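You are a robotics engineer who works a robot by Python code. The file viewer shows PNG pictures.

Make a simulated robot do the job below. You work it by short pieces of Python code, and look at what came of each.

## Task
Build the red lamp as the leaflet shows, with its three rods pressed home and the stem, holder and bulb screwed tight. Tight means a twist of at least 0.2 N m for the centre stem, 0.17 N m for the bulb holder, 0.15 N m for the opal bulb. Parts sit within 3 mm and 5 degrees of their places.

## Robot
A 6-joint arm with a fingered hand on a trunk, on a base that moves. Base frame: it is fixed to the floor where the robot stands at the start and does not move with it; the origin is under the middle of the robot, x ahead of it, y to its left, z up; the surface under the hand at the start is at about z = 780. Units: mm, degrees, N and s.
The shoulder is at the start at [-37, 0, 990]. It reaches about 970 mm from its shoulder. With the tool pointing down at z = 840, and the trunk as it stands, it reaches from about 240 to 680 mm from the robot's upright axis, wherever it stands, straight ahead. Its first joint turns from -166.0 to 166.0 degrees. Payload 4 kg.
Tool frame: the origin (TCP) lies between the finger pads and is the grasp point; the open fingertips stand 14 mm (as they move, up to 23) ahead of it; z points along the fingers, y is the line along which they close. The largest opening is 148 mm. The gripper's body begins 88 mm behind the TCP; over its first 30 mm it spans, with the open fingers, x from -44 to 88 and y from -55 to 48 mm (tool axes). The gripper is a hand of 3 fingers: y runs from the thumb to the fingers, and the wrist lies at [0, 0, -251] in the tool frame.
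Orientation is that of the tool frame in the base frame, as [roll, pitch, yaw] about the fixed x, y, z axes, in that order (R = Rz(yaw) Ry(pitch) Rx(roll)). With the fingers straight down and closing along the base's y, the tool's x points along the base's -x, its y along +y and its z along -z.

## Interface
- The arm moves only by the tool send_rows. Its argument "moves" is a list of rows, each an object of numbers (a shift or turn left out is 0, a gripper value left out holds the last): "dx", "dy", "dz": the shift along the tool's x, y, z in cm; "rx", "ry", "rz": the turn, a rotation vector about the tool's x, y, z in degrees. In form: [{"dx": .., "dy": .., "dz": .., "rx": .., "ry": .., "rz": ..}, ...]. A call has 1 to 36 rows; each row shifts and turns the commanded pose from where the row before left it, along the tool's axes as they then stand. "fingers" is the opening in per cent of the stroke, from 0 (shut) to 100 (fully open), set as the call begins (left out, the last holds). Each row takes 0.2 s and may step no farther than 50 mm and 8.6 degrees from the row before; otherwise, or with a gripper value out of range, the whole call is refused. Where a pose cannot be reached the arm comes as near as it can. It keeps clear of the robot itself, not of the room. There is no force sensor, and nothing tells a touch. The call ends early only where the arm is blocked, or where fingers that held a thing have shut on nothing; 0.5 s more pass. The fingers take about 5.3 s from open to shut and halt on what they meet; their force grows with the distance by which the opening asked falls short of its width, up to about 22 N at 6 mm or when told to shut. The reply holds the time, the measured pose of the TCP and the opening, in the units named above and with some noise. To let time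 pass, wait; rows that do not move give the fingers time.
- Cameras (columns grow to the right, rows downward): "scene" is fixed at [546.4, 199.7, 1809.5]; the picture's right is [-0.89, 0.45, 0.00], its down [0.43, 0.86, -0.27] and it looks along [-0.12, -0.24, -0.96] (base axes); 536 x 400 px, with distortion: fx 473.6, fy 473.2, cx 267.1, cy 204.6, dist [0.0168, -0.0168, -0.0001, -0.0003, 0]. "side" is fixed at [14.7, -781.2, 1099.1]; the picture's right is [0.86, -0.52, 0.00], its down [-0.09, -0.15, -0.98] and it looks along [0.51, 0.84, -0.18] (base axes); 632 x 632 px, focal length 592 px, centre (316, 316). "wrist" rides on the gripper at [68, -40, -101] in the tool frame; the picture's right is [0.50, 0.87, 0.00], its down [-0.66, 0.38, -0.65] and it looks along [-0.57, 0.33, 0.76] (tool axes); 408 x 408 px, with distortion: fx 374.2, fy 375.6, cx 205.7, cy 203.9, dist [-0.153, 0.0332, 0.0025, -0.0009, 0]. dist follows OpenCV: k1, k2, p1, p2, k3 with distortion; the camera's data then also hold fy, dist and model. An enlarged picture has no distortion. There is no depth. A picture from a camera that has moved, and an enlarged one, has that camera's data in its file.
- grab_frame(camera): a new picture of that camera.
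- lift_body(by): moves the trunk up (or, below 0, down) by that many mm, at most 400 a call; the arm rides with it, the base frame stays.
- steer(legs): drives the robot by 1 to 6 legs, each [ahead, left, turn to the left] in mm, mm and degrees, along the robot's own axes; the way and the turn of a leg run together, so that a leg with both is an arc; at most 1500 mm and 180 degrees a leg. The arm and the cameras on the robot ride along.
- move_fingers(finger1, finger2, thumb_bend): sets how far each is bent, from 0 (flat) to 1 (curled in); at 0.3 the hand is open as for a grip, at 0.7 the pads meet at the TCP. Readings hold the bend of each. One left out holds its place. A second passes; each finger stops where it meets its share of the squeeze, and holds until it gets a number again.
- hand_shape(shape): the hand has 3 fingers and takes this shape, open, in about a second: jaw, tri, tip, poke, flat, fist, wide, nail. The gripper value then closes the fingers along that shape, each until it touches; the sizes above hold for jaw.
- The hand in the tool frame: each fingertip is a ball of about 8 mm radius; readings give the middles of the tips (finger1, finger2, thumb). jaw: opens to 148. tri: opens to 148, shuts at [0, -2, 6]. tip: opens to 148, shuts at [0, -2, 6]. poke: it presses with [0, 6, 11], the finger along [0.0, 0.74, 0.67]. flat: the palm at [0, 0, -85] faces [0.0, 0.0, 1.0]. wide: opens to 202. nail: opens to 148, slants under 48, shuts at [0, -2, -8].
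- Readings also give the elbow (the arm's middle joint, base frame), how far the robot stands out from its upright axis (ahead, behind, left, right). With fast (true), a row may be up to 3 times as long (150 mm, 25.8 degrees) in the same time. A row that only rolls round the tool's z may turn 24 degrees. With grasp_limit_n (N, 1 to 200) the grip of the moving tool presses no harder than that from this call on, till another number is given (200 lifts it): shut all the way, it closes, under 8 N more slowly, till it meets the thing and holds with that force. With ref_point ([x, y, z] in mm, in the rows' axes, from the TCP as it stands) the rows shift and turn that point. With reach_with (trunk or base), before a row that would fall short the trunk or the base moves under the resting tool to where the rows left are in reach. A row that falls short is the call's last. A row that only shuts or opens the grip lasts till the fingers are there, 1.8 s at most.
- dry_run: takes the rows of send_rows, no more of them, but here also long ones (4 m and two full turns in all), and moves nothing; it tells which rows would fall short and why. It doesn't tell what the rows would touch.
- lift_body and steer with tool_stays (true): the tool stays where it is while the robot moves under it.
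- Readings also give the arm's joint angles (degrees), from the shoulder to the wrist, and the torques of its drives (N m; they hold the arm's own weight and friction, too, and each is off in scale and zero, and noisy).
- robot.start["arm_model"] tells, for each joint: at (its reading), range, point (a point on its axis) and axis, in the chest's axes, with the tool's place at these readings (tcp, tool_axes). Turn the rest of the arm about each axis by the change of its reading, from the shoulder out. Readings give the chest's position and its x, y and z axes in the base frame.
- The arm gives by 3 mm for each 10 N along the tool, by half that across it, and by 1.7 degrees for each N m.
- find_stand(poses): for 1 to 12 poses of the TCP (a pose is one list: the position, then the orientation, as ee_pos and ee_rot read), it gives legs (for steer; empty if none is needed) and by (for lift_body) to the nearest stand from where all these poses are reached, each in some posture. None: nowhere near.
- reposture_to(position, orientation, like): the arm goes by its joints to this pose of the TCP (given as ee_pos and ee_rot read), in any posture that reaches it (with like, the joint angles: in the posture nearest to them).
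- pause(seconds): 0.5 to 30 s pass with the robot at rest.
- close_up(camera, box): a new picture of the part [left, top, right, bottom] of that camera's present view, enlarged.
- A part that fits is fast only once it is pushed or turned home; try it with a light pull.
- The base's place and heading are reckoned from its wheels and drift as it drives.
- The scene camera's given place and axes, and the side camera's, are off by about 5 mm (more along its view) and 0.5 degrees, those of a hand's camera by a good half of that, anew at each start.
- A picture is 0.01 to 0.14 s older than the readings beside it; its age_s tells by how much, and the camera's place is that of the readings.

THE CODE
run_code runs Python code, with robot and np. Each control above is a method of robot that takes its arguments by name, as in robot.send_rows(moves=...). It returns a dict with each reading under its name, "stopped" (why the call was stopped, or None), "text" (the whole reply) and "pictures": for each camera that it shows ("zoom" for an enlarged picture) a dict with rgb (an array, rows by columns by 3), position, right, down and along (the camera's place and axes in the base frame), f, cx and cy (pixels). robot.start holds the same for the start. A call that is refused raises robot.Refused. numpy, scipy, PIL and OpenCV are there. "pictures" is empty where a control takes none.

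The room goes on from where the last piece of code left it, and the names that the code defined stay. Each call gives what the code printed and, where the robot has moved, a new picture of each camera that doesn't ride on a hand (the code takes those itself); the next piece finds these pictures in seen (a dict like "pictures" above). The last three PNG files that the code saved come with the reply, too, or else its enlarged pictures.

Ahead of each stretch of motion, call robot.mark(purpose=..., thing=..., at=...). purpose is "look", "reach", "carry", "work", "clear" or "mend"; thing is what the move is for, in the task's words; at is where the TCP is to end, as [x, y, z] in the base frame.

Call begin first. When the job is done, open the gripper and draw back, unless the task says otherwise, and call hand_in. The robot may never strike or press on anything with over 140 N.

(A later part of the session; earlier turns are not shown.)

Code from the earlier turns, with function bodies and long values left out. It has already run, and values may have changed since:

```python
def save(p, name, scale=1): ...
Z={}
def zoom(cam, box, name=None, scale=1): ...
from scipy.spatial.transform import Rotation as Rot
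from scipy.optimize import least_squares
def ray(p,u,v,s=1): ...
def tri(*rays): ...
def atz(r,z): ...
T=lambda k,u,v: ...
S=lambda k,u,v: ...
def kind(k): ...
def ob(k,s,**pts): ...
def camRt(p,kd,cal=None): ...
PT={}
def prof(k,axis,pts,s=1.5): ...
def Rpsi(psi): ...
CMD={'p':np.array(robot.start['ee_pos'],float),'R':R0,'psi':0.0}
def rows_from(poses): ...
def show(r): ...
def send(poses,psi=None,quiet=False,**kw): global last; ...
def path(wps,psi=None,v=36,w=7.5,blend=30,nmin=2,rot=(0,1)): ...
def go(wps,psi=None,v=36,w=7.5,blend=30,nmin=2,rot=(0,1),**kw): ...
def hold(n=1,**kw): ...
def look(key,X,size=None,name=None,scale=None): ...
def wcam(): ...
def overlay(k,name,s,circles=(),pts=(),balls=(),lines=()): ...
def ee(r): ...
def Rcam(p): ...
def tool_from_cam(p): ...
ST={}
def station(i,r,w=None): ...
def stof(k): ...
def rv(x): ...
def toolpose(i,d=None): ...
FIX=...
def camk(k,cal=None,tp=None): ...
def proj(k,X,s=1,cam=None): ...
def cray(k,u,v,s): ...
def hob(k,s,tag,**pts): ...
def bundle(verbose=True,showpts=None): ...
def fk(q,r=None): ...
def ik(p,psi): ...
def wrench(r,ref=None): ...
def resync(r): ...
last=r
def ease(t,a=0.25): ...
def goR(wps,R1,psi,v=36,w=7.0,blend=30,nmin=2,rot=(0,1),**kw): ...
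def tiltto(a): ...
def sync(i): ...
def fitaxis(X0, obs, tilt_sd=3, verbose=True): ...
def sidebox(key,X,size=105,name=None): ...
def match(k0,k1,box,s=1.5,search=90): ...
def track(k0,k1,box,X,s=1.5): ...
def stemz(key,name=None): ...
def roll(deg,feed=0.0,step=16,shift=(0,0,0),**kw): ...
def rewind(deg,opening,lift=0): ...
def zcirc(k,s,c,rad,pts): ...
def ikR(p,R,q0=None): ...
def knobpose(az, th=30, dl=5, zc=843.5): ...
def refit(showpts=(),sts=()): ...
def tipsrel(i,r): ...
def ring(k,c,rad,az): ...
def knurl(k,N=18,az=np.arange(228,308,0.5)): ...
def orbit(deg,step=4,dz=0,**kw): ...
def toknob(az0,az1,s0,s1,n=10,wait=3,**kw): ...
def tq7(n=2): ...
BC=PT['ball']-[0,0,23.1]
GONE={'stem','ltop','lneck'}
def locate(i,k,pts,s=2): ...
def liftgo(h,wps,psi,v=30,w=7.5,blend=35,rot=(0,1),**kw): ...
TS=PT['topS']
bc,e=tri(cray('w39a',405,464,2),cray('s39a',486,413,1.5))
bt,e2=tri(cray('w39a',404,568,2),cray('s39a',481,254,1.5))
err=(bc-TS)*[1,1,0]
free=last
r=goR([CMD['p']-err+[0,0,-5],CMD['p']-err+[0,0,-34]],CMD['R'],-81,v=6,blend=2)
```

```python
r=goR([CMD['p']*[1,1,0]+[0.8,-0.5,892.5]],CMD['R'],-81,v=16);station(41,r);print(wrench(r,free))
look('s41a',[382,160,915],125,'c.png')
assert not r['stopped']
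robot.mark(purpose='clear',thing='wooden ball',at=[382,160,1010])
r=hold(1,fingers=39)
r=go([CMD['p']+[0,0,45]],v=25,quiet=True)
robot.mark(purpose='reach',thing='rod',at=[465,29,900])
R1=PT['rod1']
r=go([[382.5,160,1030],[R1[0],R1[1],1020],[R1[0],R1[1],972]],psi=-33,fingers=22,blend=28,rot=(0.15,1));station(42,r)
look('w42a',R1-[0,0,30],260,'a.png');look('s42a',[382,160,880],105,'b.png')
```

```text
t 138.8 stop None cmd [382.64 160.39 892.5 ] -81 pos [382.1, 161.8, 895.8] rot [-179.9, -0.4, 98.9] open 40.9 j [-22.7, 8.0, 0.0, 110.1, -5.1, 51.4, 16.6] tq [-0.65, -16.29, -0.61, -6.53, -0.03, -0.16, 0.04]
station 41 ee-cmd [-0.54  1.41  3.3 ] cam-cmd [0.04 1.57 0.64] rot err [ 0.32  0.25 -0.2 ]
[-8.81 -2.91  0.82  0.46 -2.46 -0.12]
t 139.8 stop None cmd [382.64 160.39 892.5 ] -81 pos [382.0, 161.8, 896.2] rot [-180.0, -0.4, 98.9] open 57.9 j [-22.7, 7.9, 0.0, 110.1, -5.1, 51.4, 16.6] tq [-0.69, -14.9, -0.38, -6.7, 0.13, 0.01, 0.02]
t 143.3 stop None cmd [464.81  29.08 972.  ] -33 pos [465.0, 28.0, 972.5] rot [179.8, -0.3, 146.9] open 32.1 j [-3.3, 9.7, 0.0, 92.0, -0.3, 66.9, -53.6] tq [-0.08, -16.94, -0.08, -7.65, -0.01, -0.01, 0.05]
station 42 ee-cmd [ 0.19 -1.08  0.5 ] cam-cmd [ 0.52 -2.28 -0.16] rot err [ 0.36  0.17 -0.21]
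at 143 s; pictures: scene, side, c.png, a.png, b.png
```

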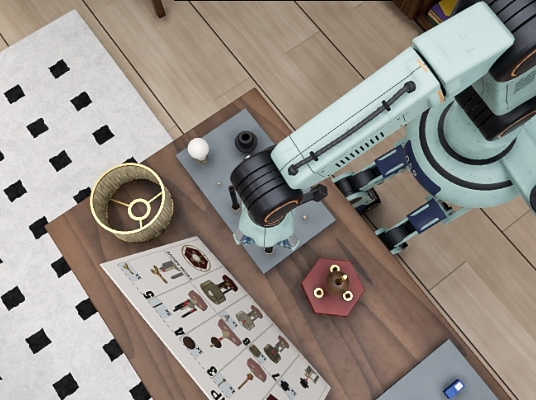

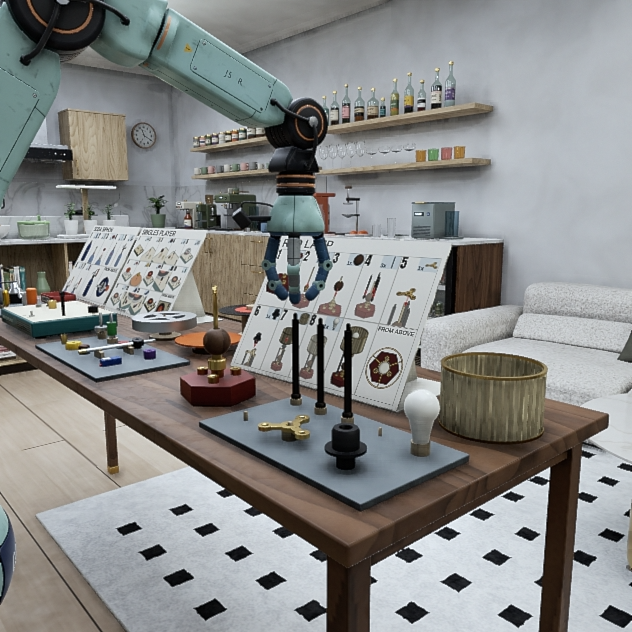

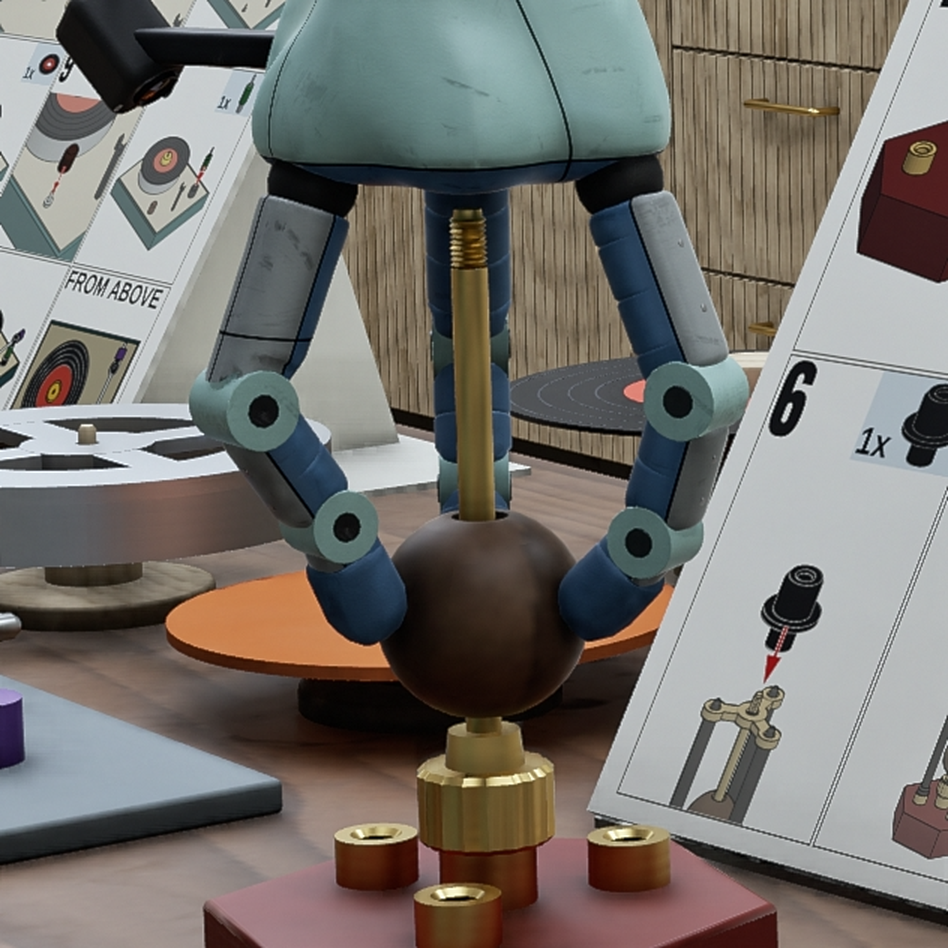

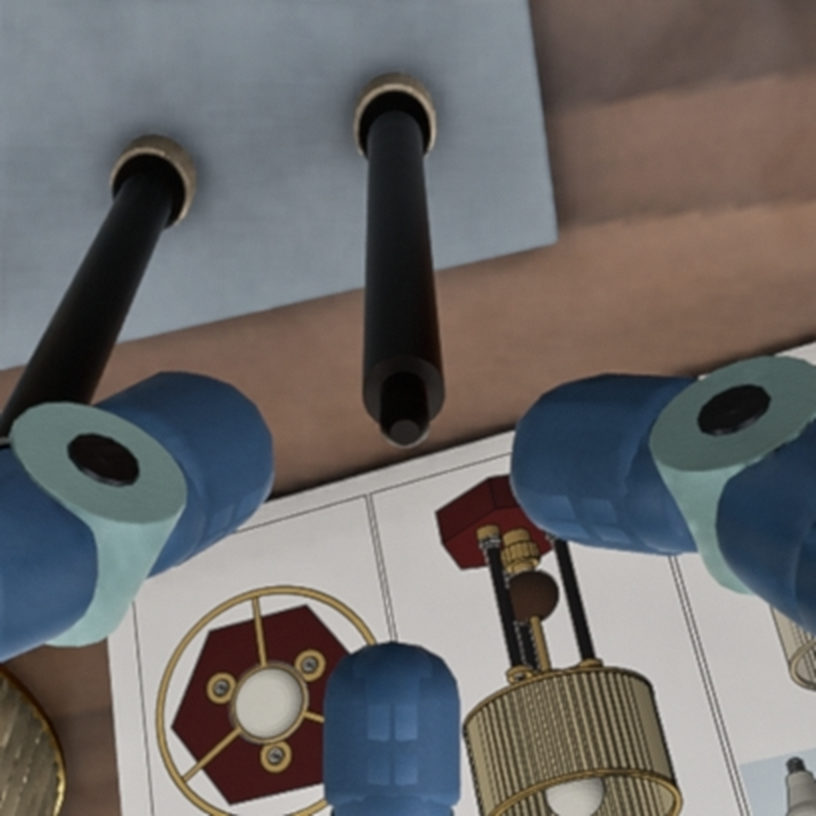

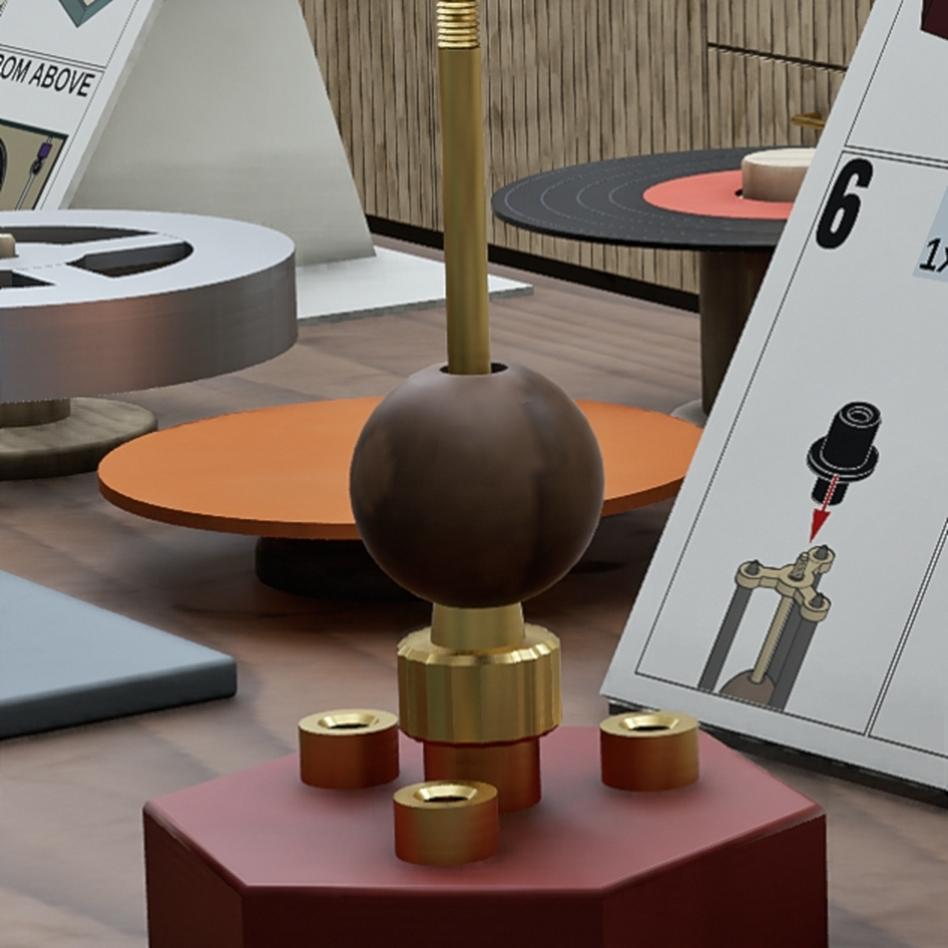

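```python
locate(42,'w42a',[(405,431),(557,242),(221,689),(311,664),(276,756)])
def retrim(ids,gain=1.0):
    E=np.mean([(Rot.from_matrix(toolpose(i)[1])*Rpsi(ST[i]['psi']).inv()).as_rotvec(degrees=True) for i in ids],0);e=np.mean([toolpose(i)[0]-ST[i]['cmd'] for i in ids],0)
    print('retrim',E,e);CMD['R']=Rot.from_rotvec(E*gain,degrees=True)*CMD['R'];CMD['p']=CMD['p']+e*gain
retrim([39,40,41,42,42,42])
r=goR([[R1[0],R1[1],950],[R1[0],R1[1],883]],Rpsi(-33),-33,v=22,fingers=17);station(43,r);free=r
r=hold(1,fingers=0,grasp_limit_n=7);station(44,r);print(r['fingertips'],wrench(r,free))
look('w44a',R1-[0,0,95],230,'a.png');look('s44a',R1-[0,0,70],125,'b.png')
```

```text
locate ['rod1', 'mat2', 'L1', 'L2', 'L3'] d [-0.03  0.04  0.37  0.09 -0.04  0.01] res [-0.01 -0.03  0.04 -0.09  0.46 -0.22 -0.19  0.36 -0.3  -0.  ] true-cmd [ 0.37 -1.82  0.44]
retrim [ 0.39  0.2  -0.16] [ 0.14 -0.69  0.58]
t 144.9 stop None cmd [464.81  29.08 883.  ] -33 pos [465.5, 28.3, 884.6] rot [179.8, 0.0, 147.0] open 25.0 j [-3.5, 15.0, 0.0, 99.7, -0.7, 53.7, -53.0] tq [0.23, -17.43, -0.23, -6.78, 0.02, -0.09, 0.04]
station 43 ee-cmd [ 0.69 -0.78  1.6 ] cam-cmd [ 0.88 -0.65 -0.73] rot err [ 0.08 -0.2  -0.11]
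t 146.0 stop None cmd [464.81  29.08 883.  ] -33 pos [465.6, 28.3, 884.2] rot [179.8, 0.0, 147.0] open 7.9 j [-3.5, 15.0, 0.0, 99.7, -0.7, 53.6, -53.0] tq [-0.11, -17.45, -0.43, -7.28, 0.08, -0.06, 0.05]
station 44 ee-cmd [ 0.79 -0.78  1.2 ] cam-cmd [ 0.97 -0.66 -1.05] rot err [ 0.08 -0.19 -0.11]
[[10.1, 5.1, 5.4], [-9.8, 6.4, 5.7], [-0.1, -12.3, 6.1]] [ 1.88  0.83  0.66 -0.14  0.51 -0.01]
at 146 s; pictures: scene, side, a.png, b.png
```

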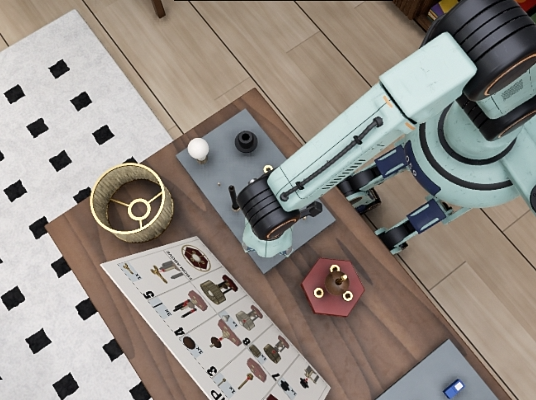

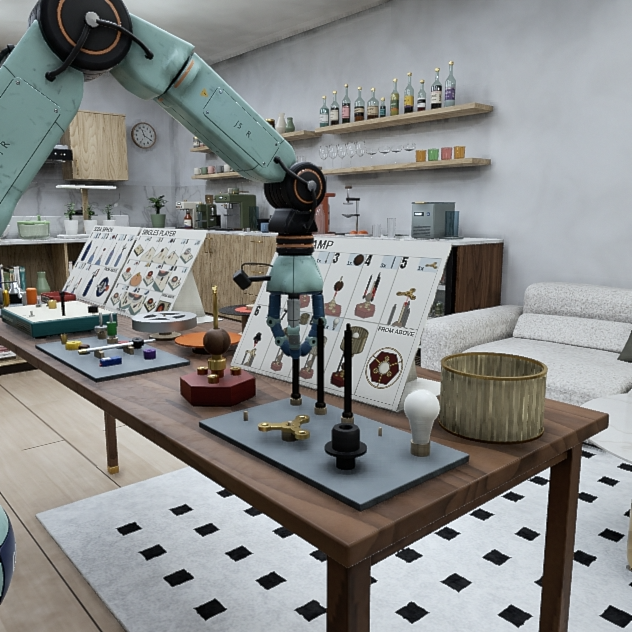

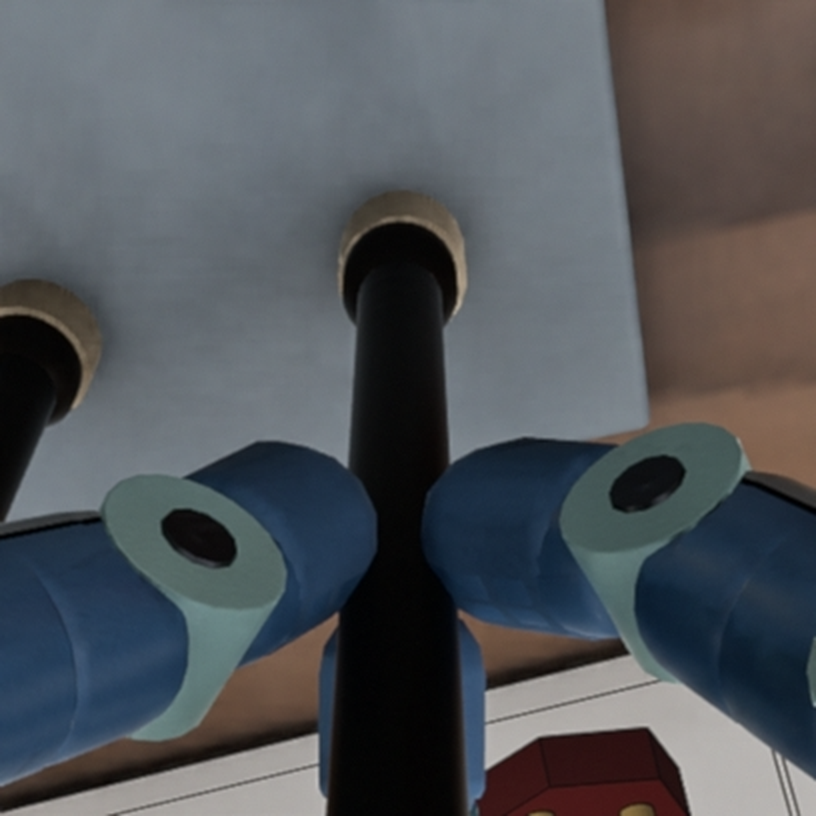

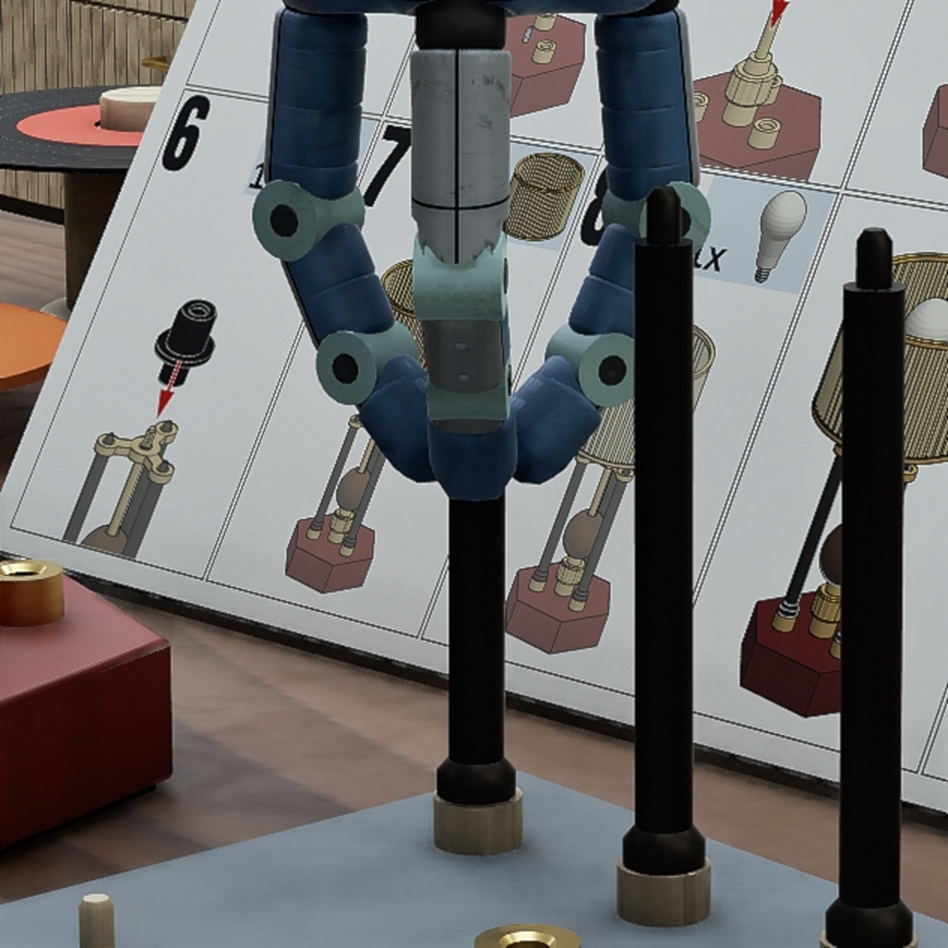

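```python
GONE|={'rod1','neckS'}
def outw(s): d=(PT[s]-PT['stud'])*[1,1,0];return d/np.linalg.norm(d)
def at(s,z,o=0): return PT[s]*[1,1,0]+outw(s)*o+[0,0,z]
robot.mark(purpose='carry',thing='rod',at=list(np.round(at('sockC',910))))
r=liftgo([2,6,12,20],[CMD['p']*[1,1,0]+[0,0,1005],[425,210,1010],at('sockC',1010,12),at('sockC',950,7),at('sockC',928)],-33,blend=25)
assert not r['stopped']
station(45,r);free=r
look('w45a',PT['sockC']+[0,0,20],260,'a.png');look('s45a',PT['sockC']+[0,0,35],80,'b.png')
```

```text
t 150.7 stop None cmd [366.97 190.66 928.  ] -33 pos [366.9, 189.5, 926.3] rot [179.8, 0.0, 147.0] open 7.3 j [-28.0, 5.5, 0.0, 108.3, -6.4, 56.0, -25.8] tq [-1.25, -14.86, -0.18, -7.33, 0.01, -0.05, 0.09]
station 45 ee-cmd [-0.07 -1.16 -1.7 ] cam-cmd [ 0.14 -0.43 -3.4 ] rot err [ 0.14 -0.15 -0.11]
at 151 s; pictures: scene, side, a.png, b.png
```

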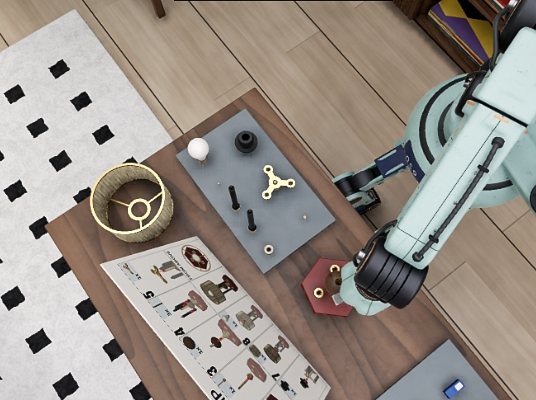

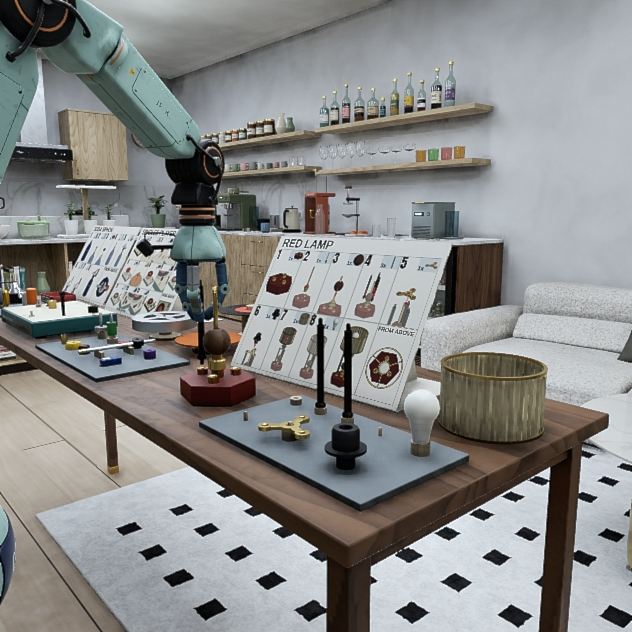

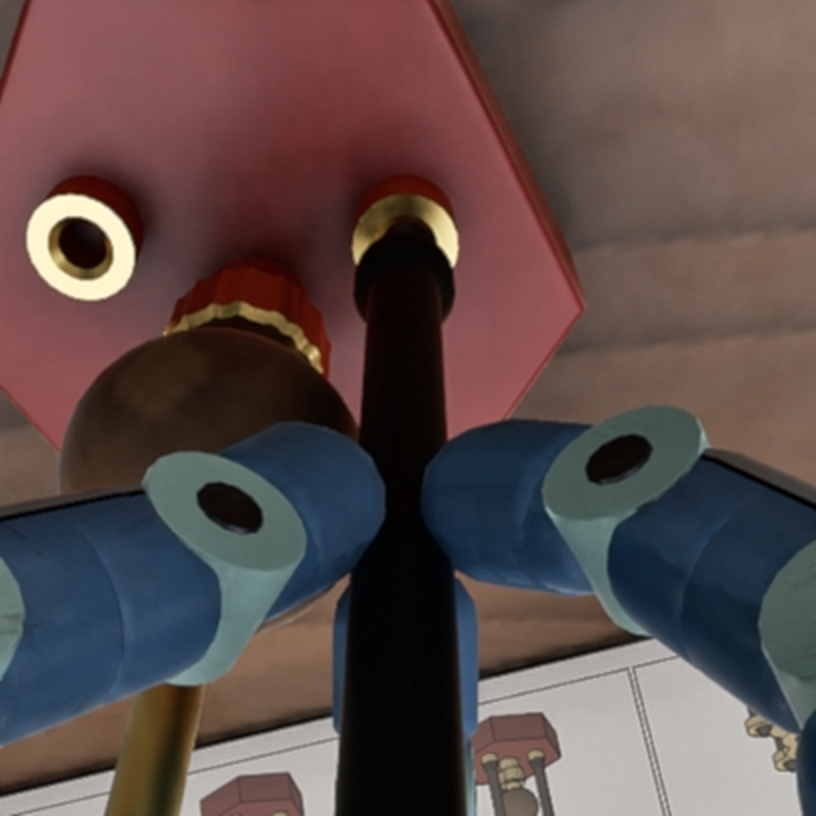

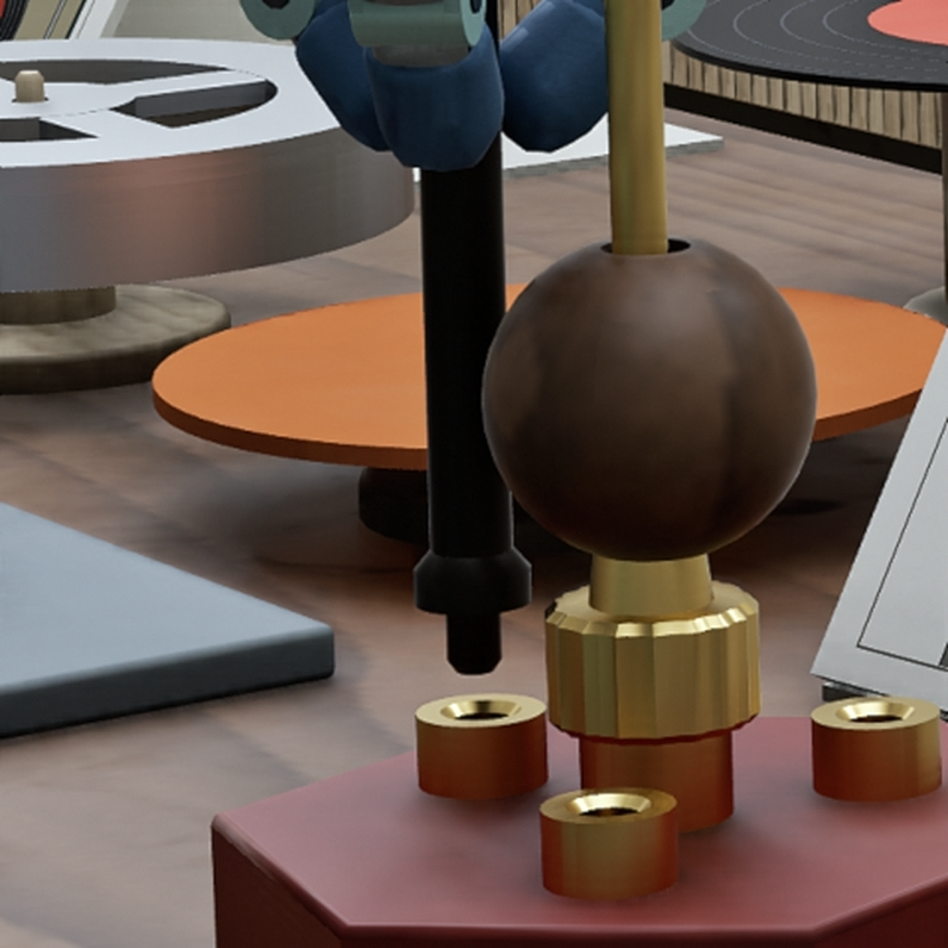

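```python
locate(45,'w45a',[(81,247),(405,247)])
b,a=fitaxis(PT['sockC']+[0,0,16],[('w45a',2,'s',5.9,[(363,380),(444,380),(337,780),(465,780)]),('w45a',2,'s',8.4,[(355,290),(455,290)]),
 ('s45a',1.5,'s',5.9,[(421,200),(502,200),(429,540),(513,540)]),('s45a',1.5,'s',8.4,[(415,590),(532,590)]),('s45a',1.5,'c',0,8.4,[(445,614),(503,613)])])
p,R=toolpose(45);print('err',b-PT['sockC'],'in tool',R.T@(b-p))
err=(b-10*a-PT['sockC'])*[1,1,0];assert np.linalg.norm(err)<2
zhome=CMD['p'][2]-(b-PT['sockC'])[2];print('zhome',zhome)
r=goR([CMD['p']-err+[0,0,-3],(CMD['p']-err)*[1,1,0]+[0,0,zhome+1]],CMD['R'],-33,v=3,blend=2);station(46,r);print(wrench(r,free),r['fingertips'])
look('w46a',PT['sockC']+[0,0,20],260,'a.png');look('s46a',PT['sockC']+[0,0,35],80,'b.png')
```

```text
locate ['sockA', 'sockC'] d [-0.12  0.53  0.18  0.    0.01  0.04] res [-0.05  0.09  0.08 -0.09] true-cmd [-0.05 -0.15 -2.62]
fit [366.42 190.54 844.11   0.19  -0.36] sd [0.09 0.09 0.11 0.14 0.08] res [ 0.04 -0.11 -0.04  0.   -0.16 -0.06 -0.08 -0.08  0.28  0.1   0.04  0.16 -0.11  0.11]
err [-0.55 -0.13 16.51] in tool [ 0.49 -0.54 81.26]
zhome 911.4926932841734
t 152.4 stop None cmd [367.56 190.73 912.49] -33 pos [367.2, 190.8, 911.8] rot [179.8, 0.0, 147.0] open 7.3 j [-27.8, 6.7, 0.0, 109.5, -6.6, 53.7, -25.7] tq [-0.47, -14.91, -0.04, -6.99, 0.11, 0.0, 0.04]
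station 46 ee-cmd [-0.36  0.07 -0.69] cam-cmd [ 0.29  0.36 -1.49] rot err [ 0.14 -0.22 -0.06]
[-0.13 -2.38 -0.4   0.71  0.09  0.05] [[10.1, 5.1, 5.4], [-9.8, 6.4, 5.7], [-0.1, -12.3, 6.1]]
at 152 s; pictures: scene, side, a.png, b.png
```

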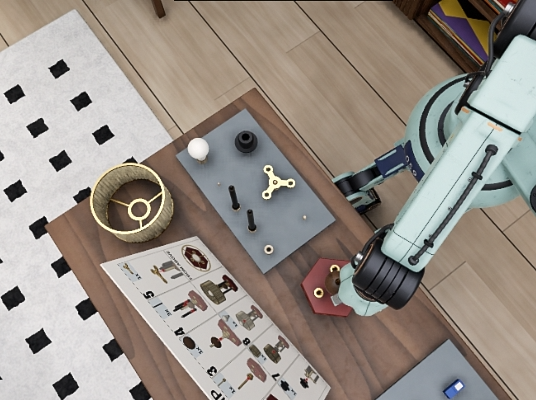

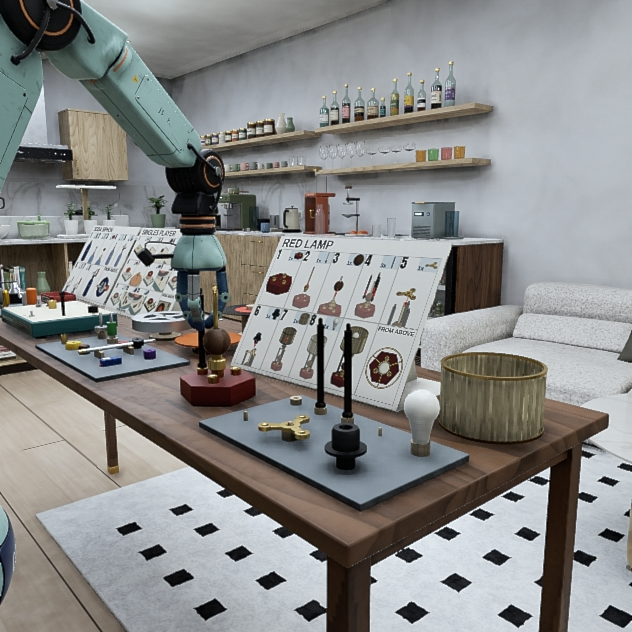

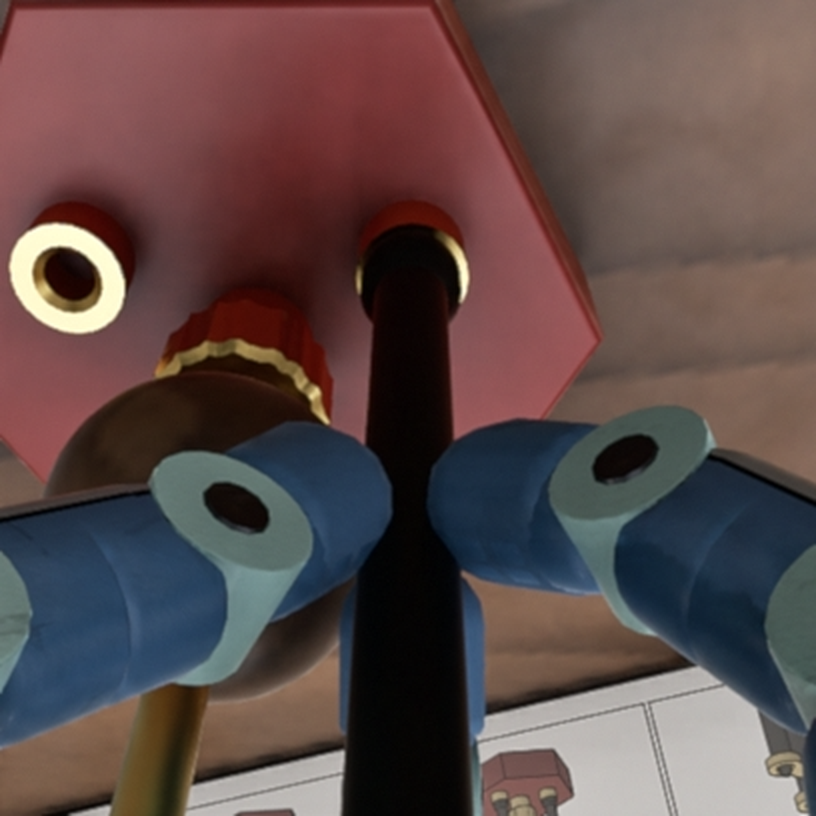

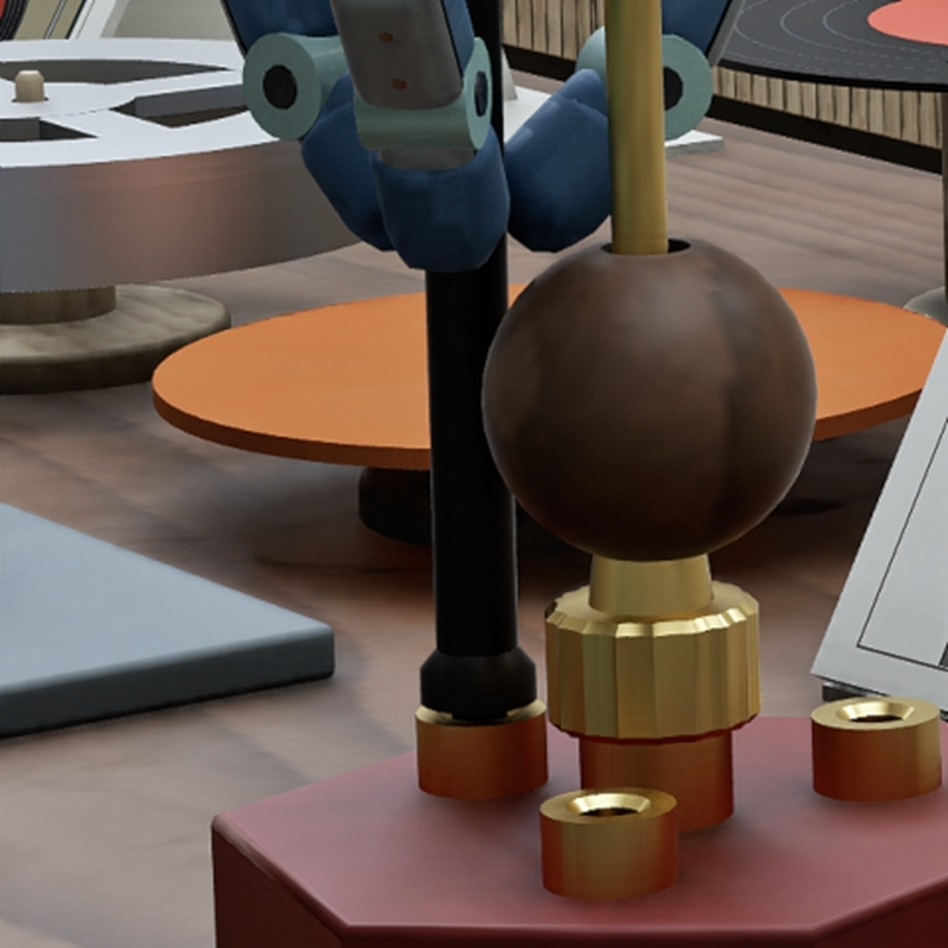

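```python
robot.mark(purpose='work',thing='rod',at=list(np.round(at('sockC',906))))
def Fz(r,ref):
    q=np.array(r['joint angles'],float);p,R=fk(q,r);J=[]
    for i in [0,1,3,4,5]:
        q2=q.copy();q2[i]+=0.01;J.append((fk(q2,r)[0]-p)/1000/np.radians(0.01))
    sg=np.array([.35,.6,.35,.08,.12]);tq=(np.array(r['joint torques'])-np.array(ref['joint torques']))[[0,1,3,4,5]]
    return np.linalg.lstsq(np.array(J)/sg[:,None],tq/sg,rcond=None)[0]
look('s46b',PT['sockC']+[0,0,5],40)
r=goR([CMD['p']+[0,0,-7]],CMD['R'],-33,v=2);station(47,r);print(Fz(r,free),r['fingertips'])
look('s47b',PT['sockC']+[0,0,5],40,'a.png');look('s47a',PT['sockC']+[0,0,35],80,'b.png')
```

```text
t 153.7 stop None cmd [367.56 190.73 905.49] -33 pos [368.1, 190.9, 909.4] rot [179.7, 0.1, 147.0] open 8.1 j [-27.8, 6.9, 0.0, 109.7, -6.6, 53.1, -25.6] tq [-0.51, -10.6, -0.4, -4.28, -0.05, 0.02, 0.07]
station 47 ee-cmd [0.54 0.17 3.91] cam-cmd [-0.3   0.16  1.82] rot err [ 0.2  -0.24 -0.22]
[-0.03 -0.48 -9.79] [[10.3, 6.1, 6.4], [-10.0, 5.5, 6.4], [0.1, -10.2, 4.7]]
at 154 s; pictures: scene, side, a.png, b.png
```

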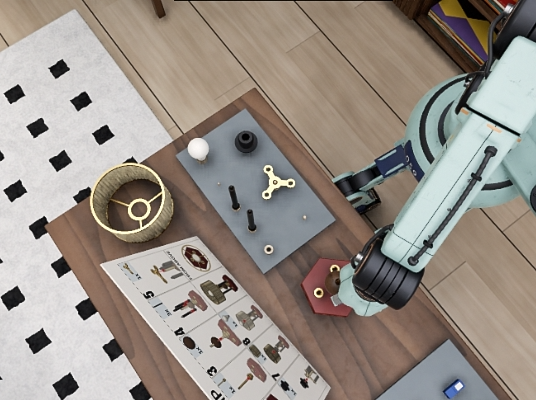

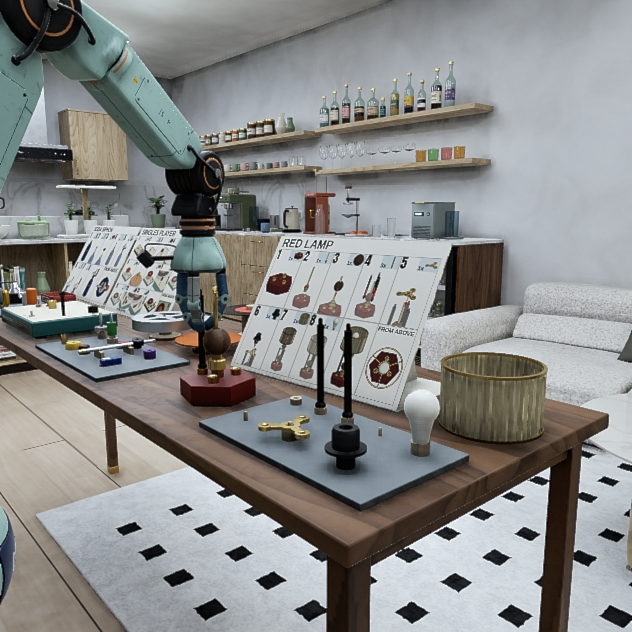

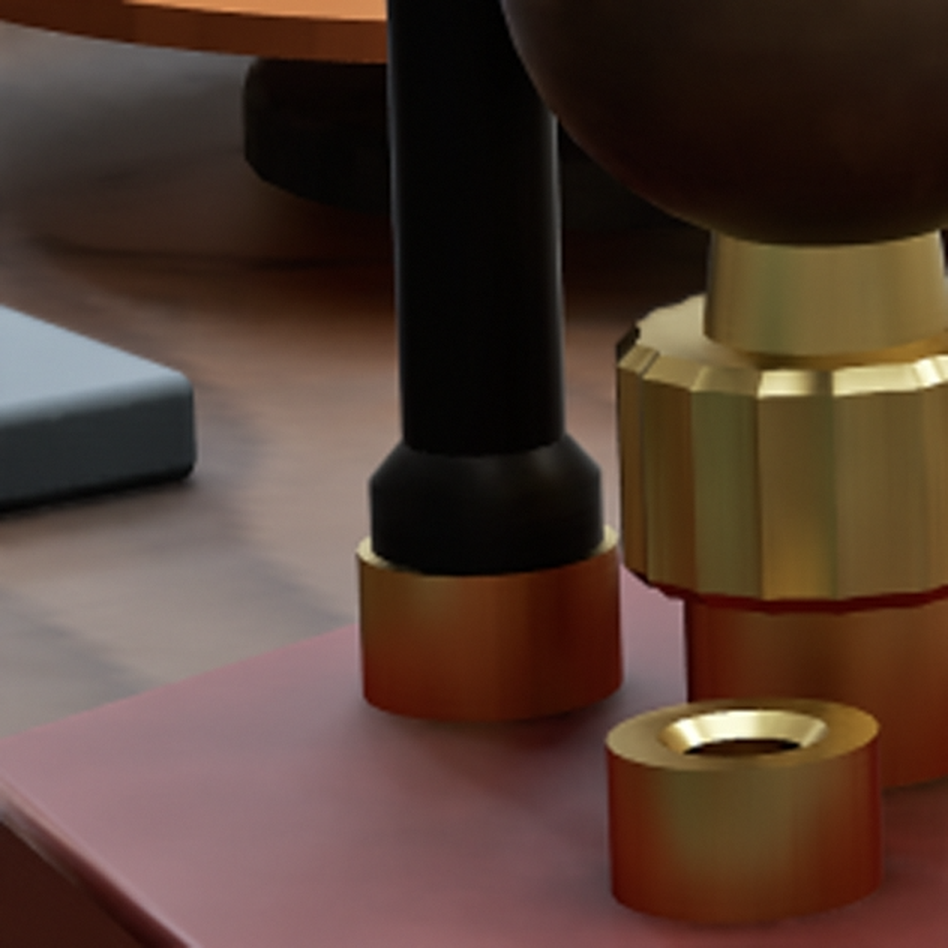

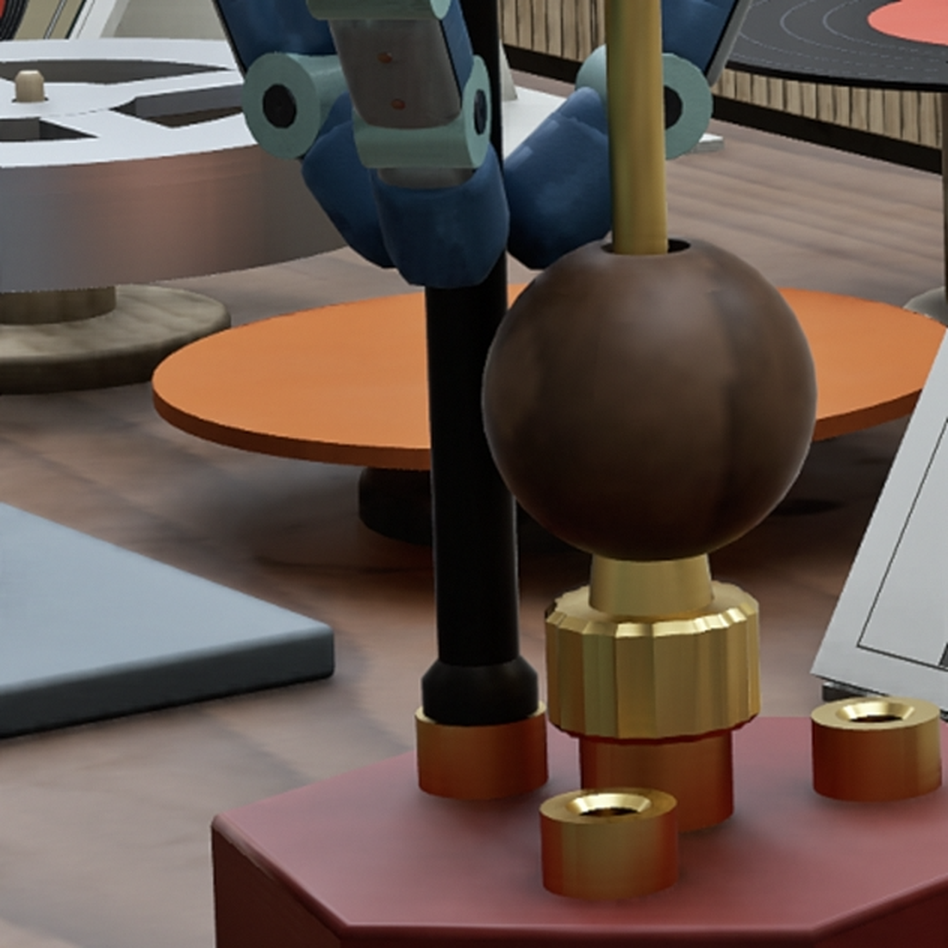

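```python
def dpx(k0,k1,box,X):
    d,m=match(k0,k1,box);return (d/1.5/Z[k0]['f']*np.linalg.norm(X-FIX['side'][1])).round(2),round(m,2)
BX=(385,400,585,520)
print('46',dpx('s47b','s46b',BX,PT['sockC']))
r=goR([CMD['p']+[0,0,-4]],CMD['R'],-33,v=2);station(48,r);print(Fz(r,free),r['fingertips'])
look('s48b',PT['sockC']+[0,0,5],40);print(dpx('s47b','s48b',BX,PT['sockC']))
f=Fz(r,free)[2]
r=goR([CMD['p']+[0,0,-f*0.36+1.5]],CMD['R'],-33,v=3);station(49,r);print(Fz(r,free),r['fingertips'])
look('s49b',PT['sockC']+[0,0,5],40,'a.png');print(dpx('s47b','s49b',BX,PT['sockC']))
```

```text
46 (array([-0.26, -1.47]), 1.0)
t 154.4 stop None cmd [367.56 190.73 901.49] -33 pos [367.1, 190.9, 906.1] rot [179.7, 0.1, 147.0] open 8.3 j [-27.8, 7.1, 0.0, 109.8, -6.7, 52.7, -25.6] tq [0.13, -7.38, -0.66, -2.44, 0.0, -0.22, 0.02]
station 48 ee-cmd [-0.46  0.17  4.61] cam-cmd [ 0.52 -1.14  3.79] rot err [ 0.19 -0.36 -0.27]
[  0.83   0.04 -17.38] [[9.5, 4.8, 5.2], [-9.2, 4.8, 6.1], [0.1, -10.2, 4.7]]
(array([0., 0.]), 1.0)
t 155.3 stop None cmd [367.56 190.73 909.25] -33 pos [366.8, 191.0, 907.4] rot [179.8, 0.0, 147.0] open 8.2 j [-27.8, 6.9, 0.0, 109.7, -6.6, 53.1, -25.6] tq [-0.66, -15.07, -0.49, -6.9, 0.14, 0.15, 0.06]
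station 49 ee-cmd [-0.76  0.27 -1.85] cam-cmd [-0.33  0.28 -3.16] rot err [ 0.07  0.01 -0.18]
[-0.9  -0.24  0.05] [[10.0, 6.5, 6.5], [-10.0, 5.0, 6.5], [-0.2, -12.4, 5.3]]
(array([-0.  , -0.01]), 1.0)
at 155 s; pictures: scene, side, a.png
```

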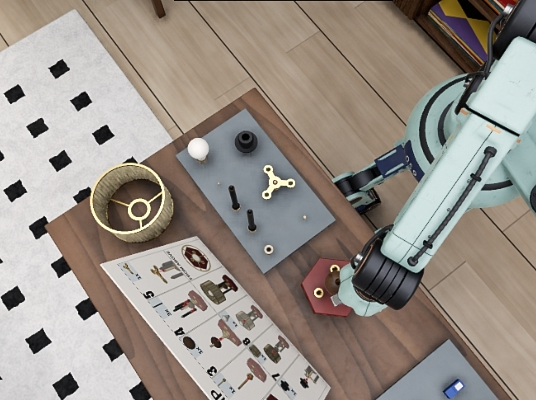

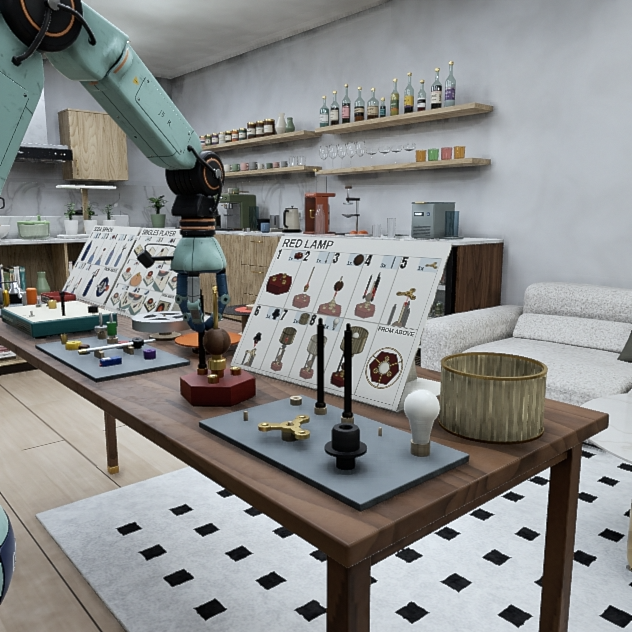

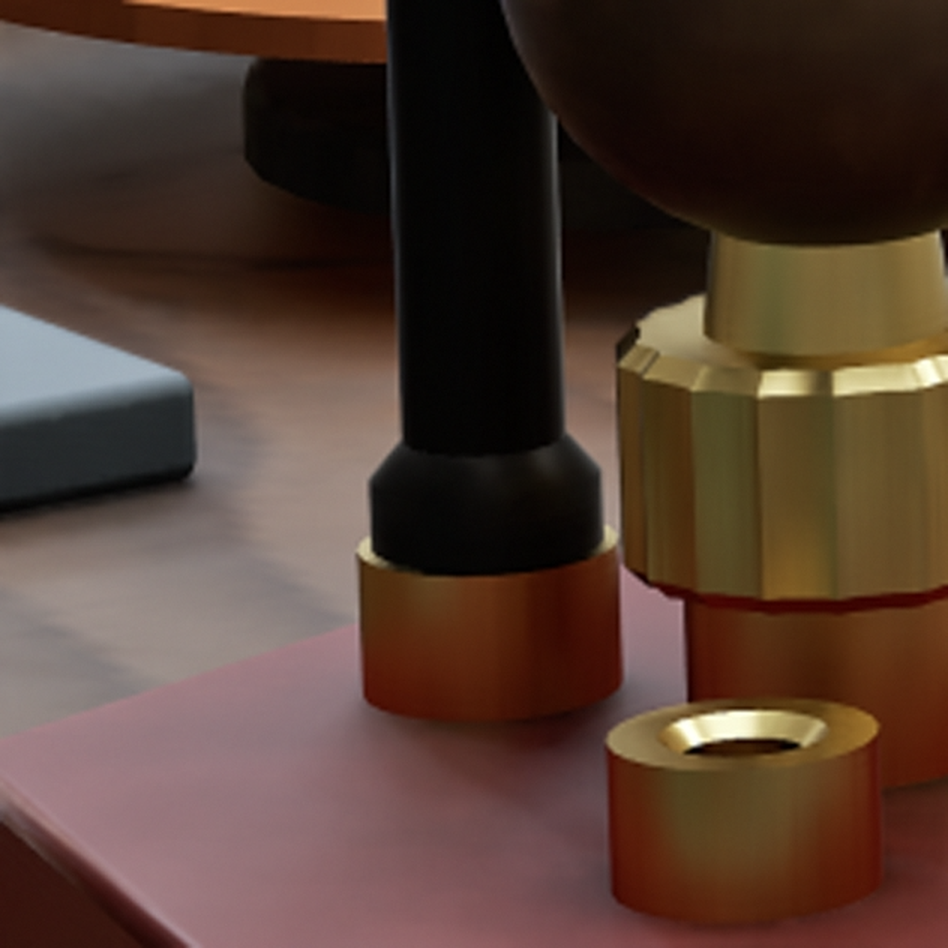

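```python
r=goR([CMD['p']+[0,0,2.2]],CMD['R'],-33,v=3);station(50,r);f=Fz(r,free);print(f,r['fingertips'])
look('s50b',PT['sockC']+[0,0,5],40,'a.png');d,m=dpx('s47b','s50b',BX,PT['sockC']);print(d,m)
```

```text
t 155.9 stop None cmd [367.56 190.73 911.45] -33 pos [366.8, 191.0, 907.8] rot [179.9, 0.0, 147.0] open 8.1 j [-27.8, 6.9, 0.0, 109.7, -6.6, 53.2, -25.6] tq [-1.63, -16.29, -0.55, -7.63, 0.05, 0.16, 0.03]
station 50 ee-cmd [-0.76  0.27 -3.65] cam-cmd [-0.26  0.28 -4.99] rot err [ 0.07  0.02 -0.17]
[-0.95 -0.22  2.87] [[10.0, 6.5, 6.5], [-9.6, 5.4, 5.4], [-0.2, -12.4, 5.3]]
[-0.   -0.01] 1.0
at 156 s; pictures: scene, side, a.png
```

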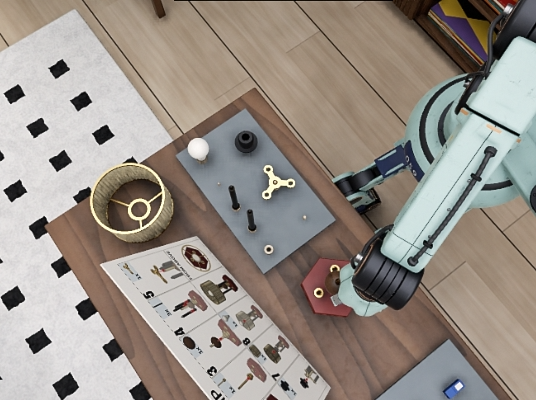

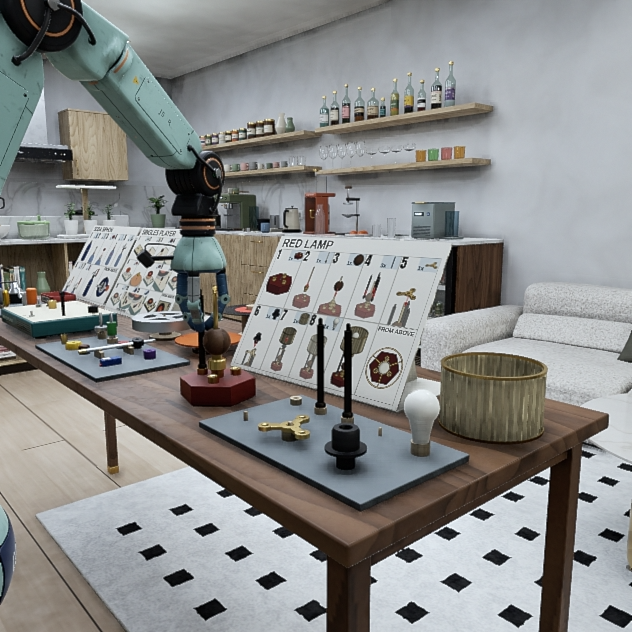

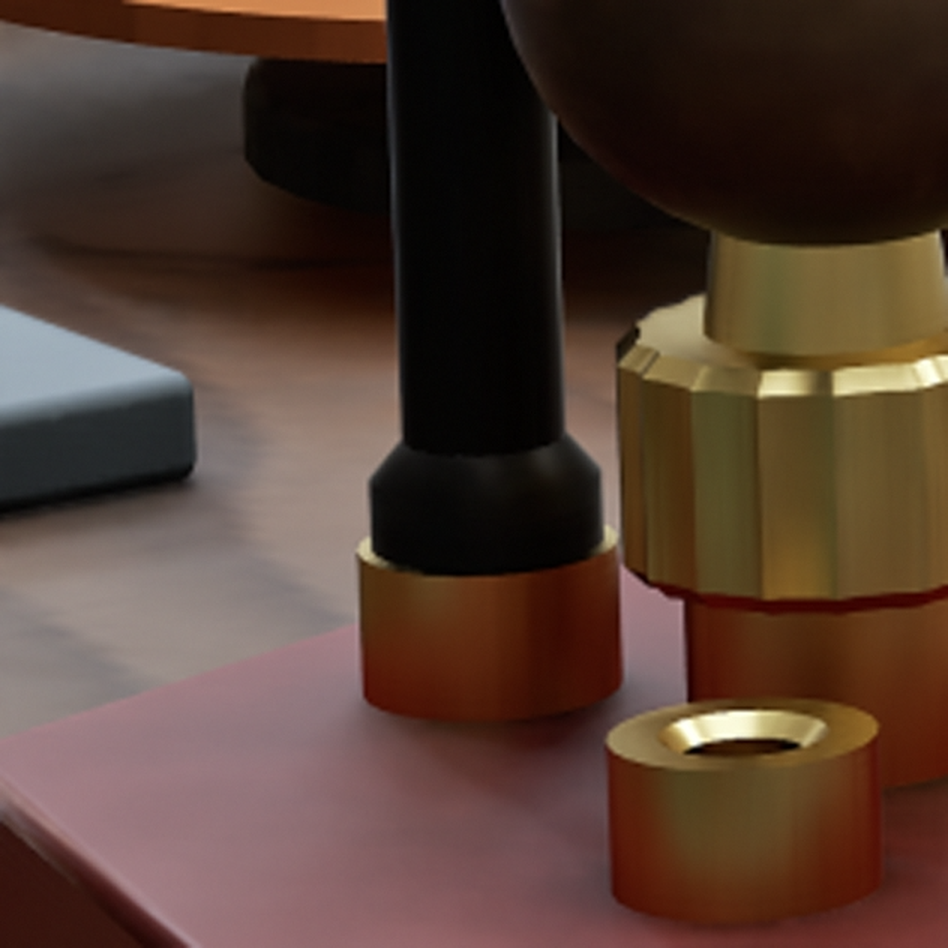

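```python
robot.mark(purpose='clear',thing='rod',at=list(np.round(at('sockC',1005))))
r=hold(1,fingers=17,quiet=True)
R2=PT['rod2']
robot.mark(purpose='reach',thing='rod',at=[475,-30,883])
r=go([CMD['p']*[1,1,0]+[0,0,1030],[R2[0],R2[1]+0.5,1010],[R2[0]-0.5,R2[1]+0.5,885]],psi=-33,blend=32);station(51,r);free=r
assert not r['stopped'] and np.abs(ST[51]['p']-R2)[:2].max()<2.6
r=hold(1,fingers=0,grasp_limit_n=7);station(52,r);print(r['fingertips'],Fz(r,free))
look('w52a',R2-[0,0,95],230,'a.png');look('s52a',[375,175,900],125,'b.png')
```

```text
t 160.8 stop None cmd [474.78 -29.51 885.  ] -33 pos [474.7, -30.3, 883.4] rot [179.9, 0.0, 147.0] open 26.8 j [3.6, 16.3, 0.0, 97.4, 1.0, 54.7, -61.1] tq [0.38, -18.78, -0.58, -6.94, 0.13, -0.1, 0.0]
station 51 ee-cmd [-0.08 -0.79 -1.6 ] cam-cmd [ 0.85 -0.39 -2.87] rot err [ 0.18 -0.11 -0.19]
t 162.5 stop None cmd [474.78 -29.51 885.  ] -33 pos [474.8, -30.3, 883.6] rot [179.8, 0.0, 147.0] open 10.0 j [3.6, 16.3, 0.0, 97.4, 1.0, 54.7, -61.1] tq [-0.09, -18.51, -0.37, -7.21, 0.07, 0.02, 0.07]
station 52 ee-cmd [ 0.02 -0.79 -1.4 ] cam-cmd [ 0.95 -0.41 -2.59] rot err [ 0.18 -0.16 -0.19]
[[10.6, 6.0, 4.9], [-9.7, 5.9, 5.7], [-1.0, -12.2, 4.7]] [-0.3   0.03  0.42]
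at 163 s; pictures: scene, side, a.png, b.png
```

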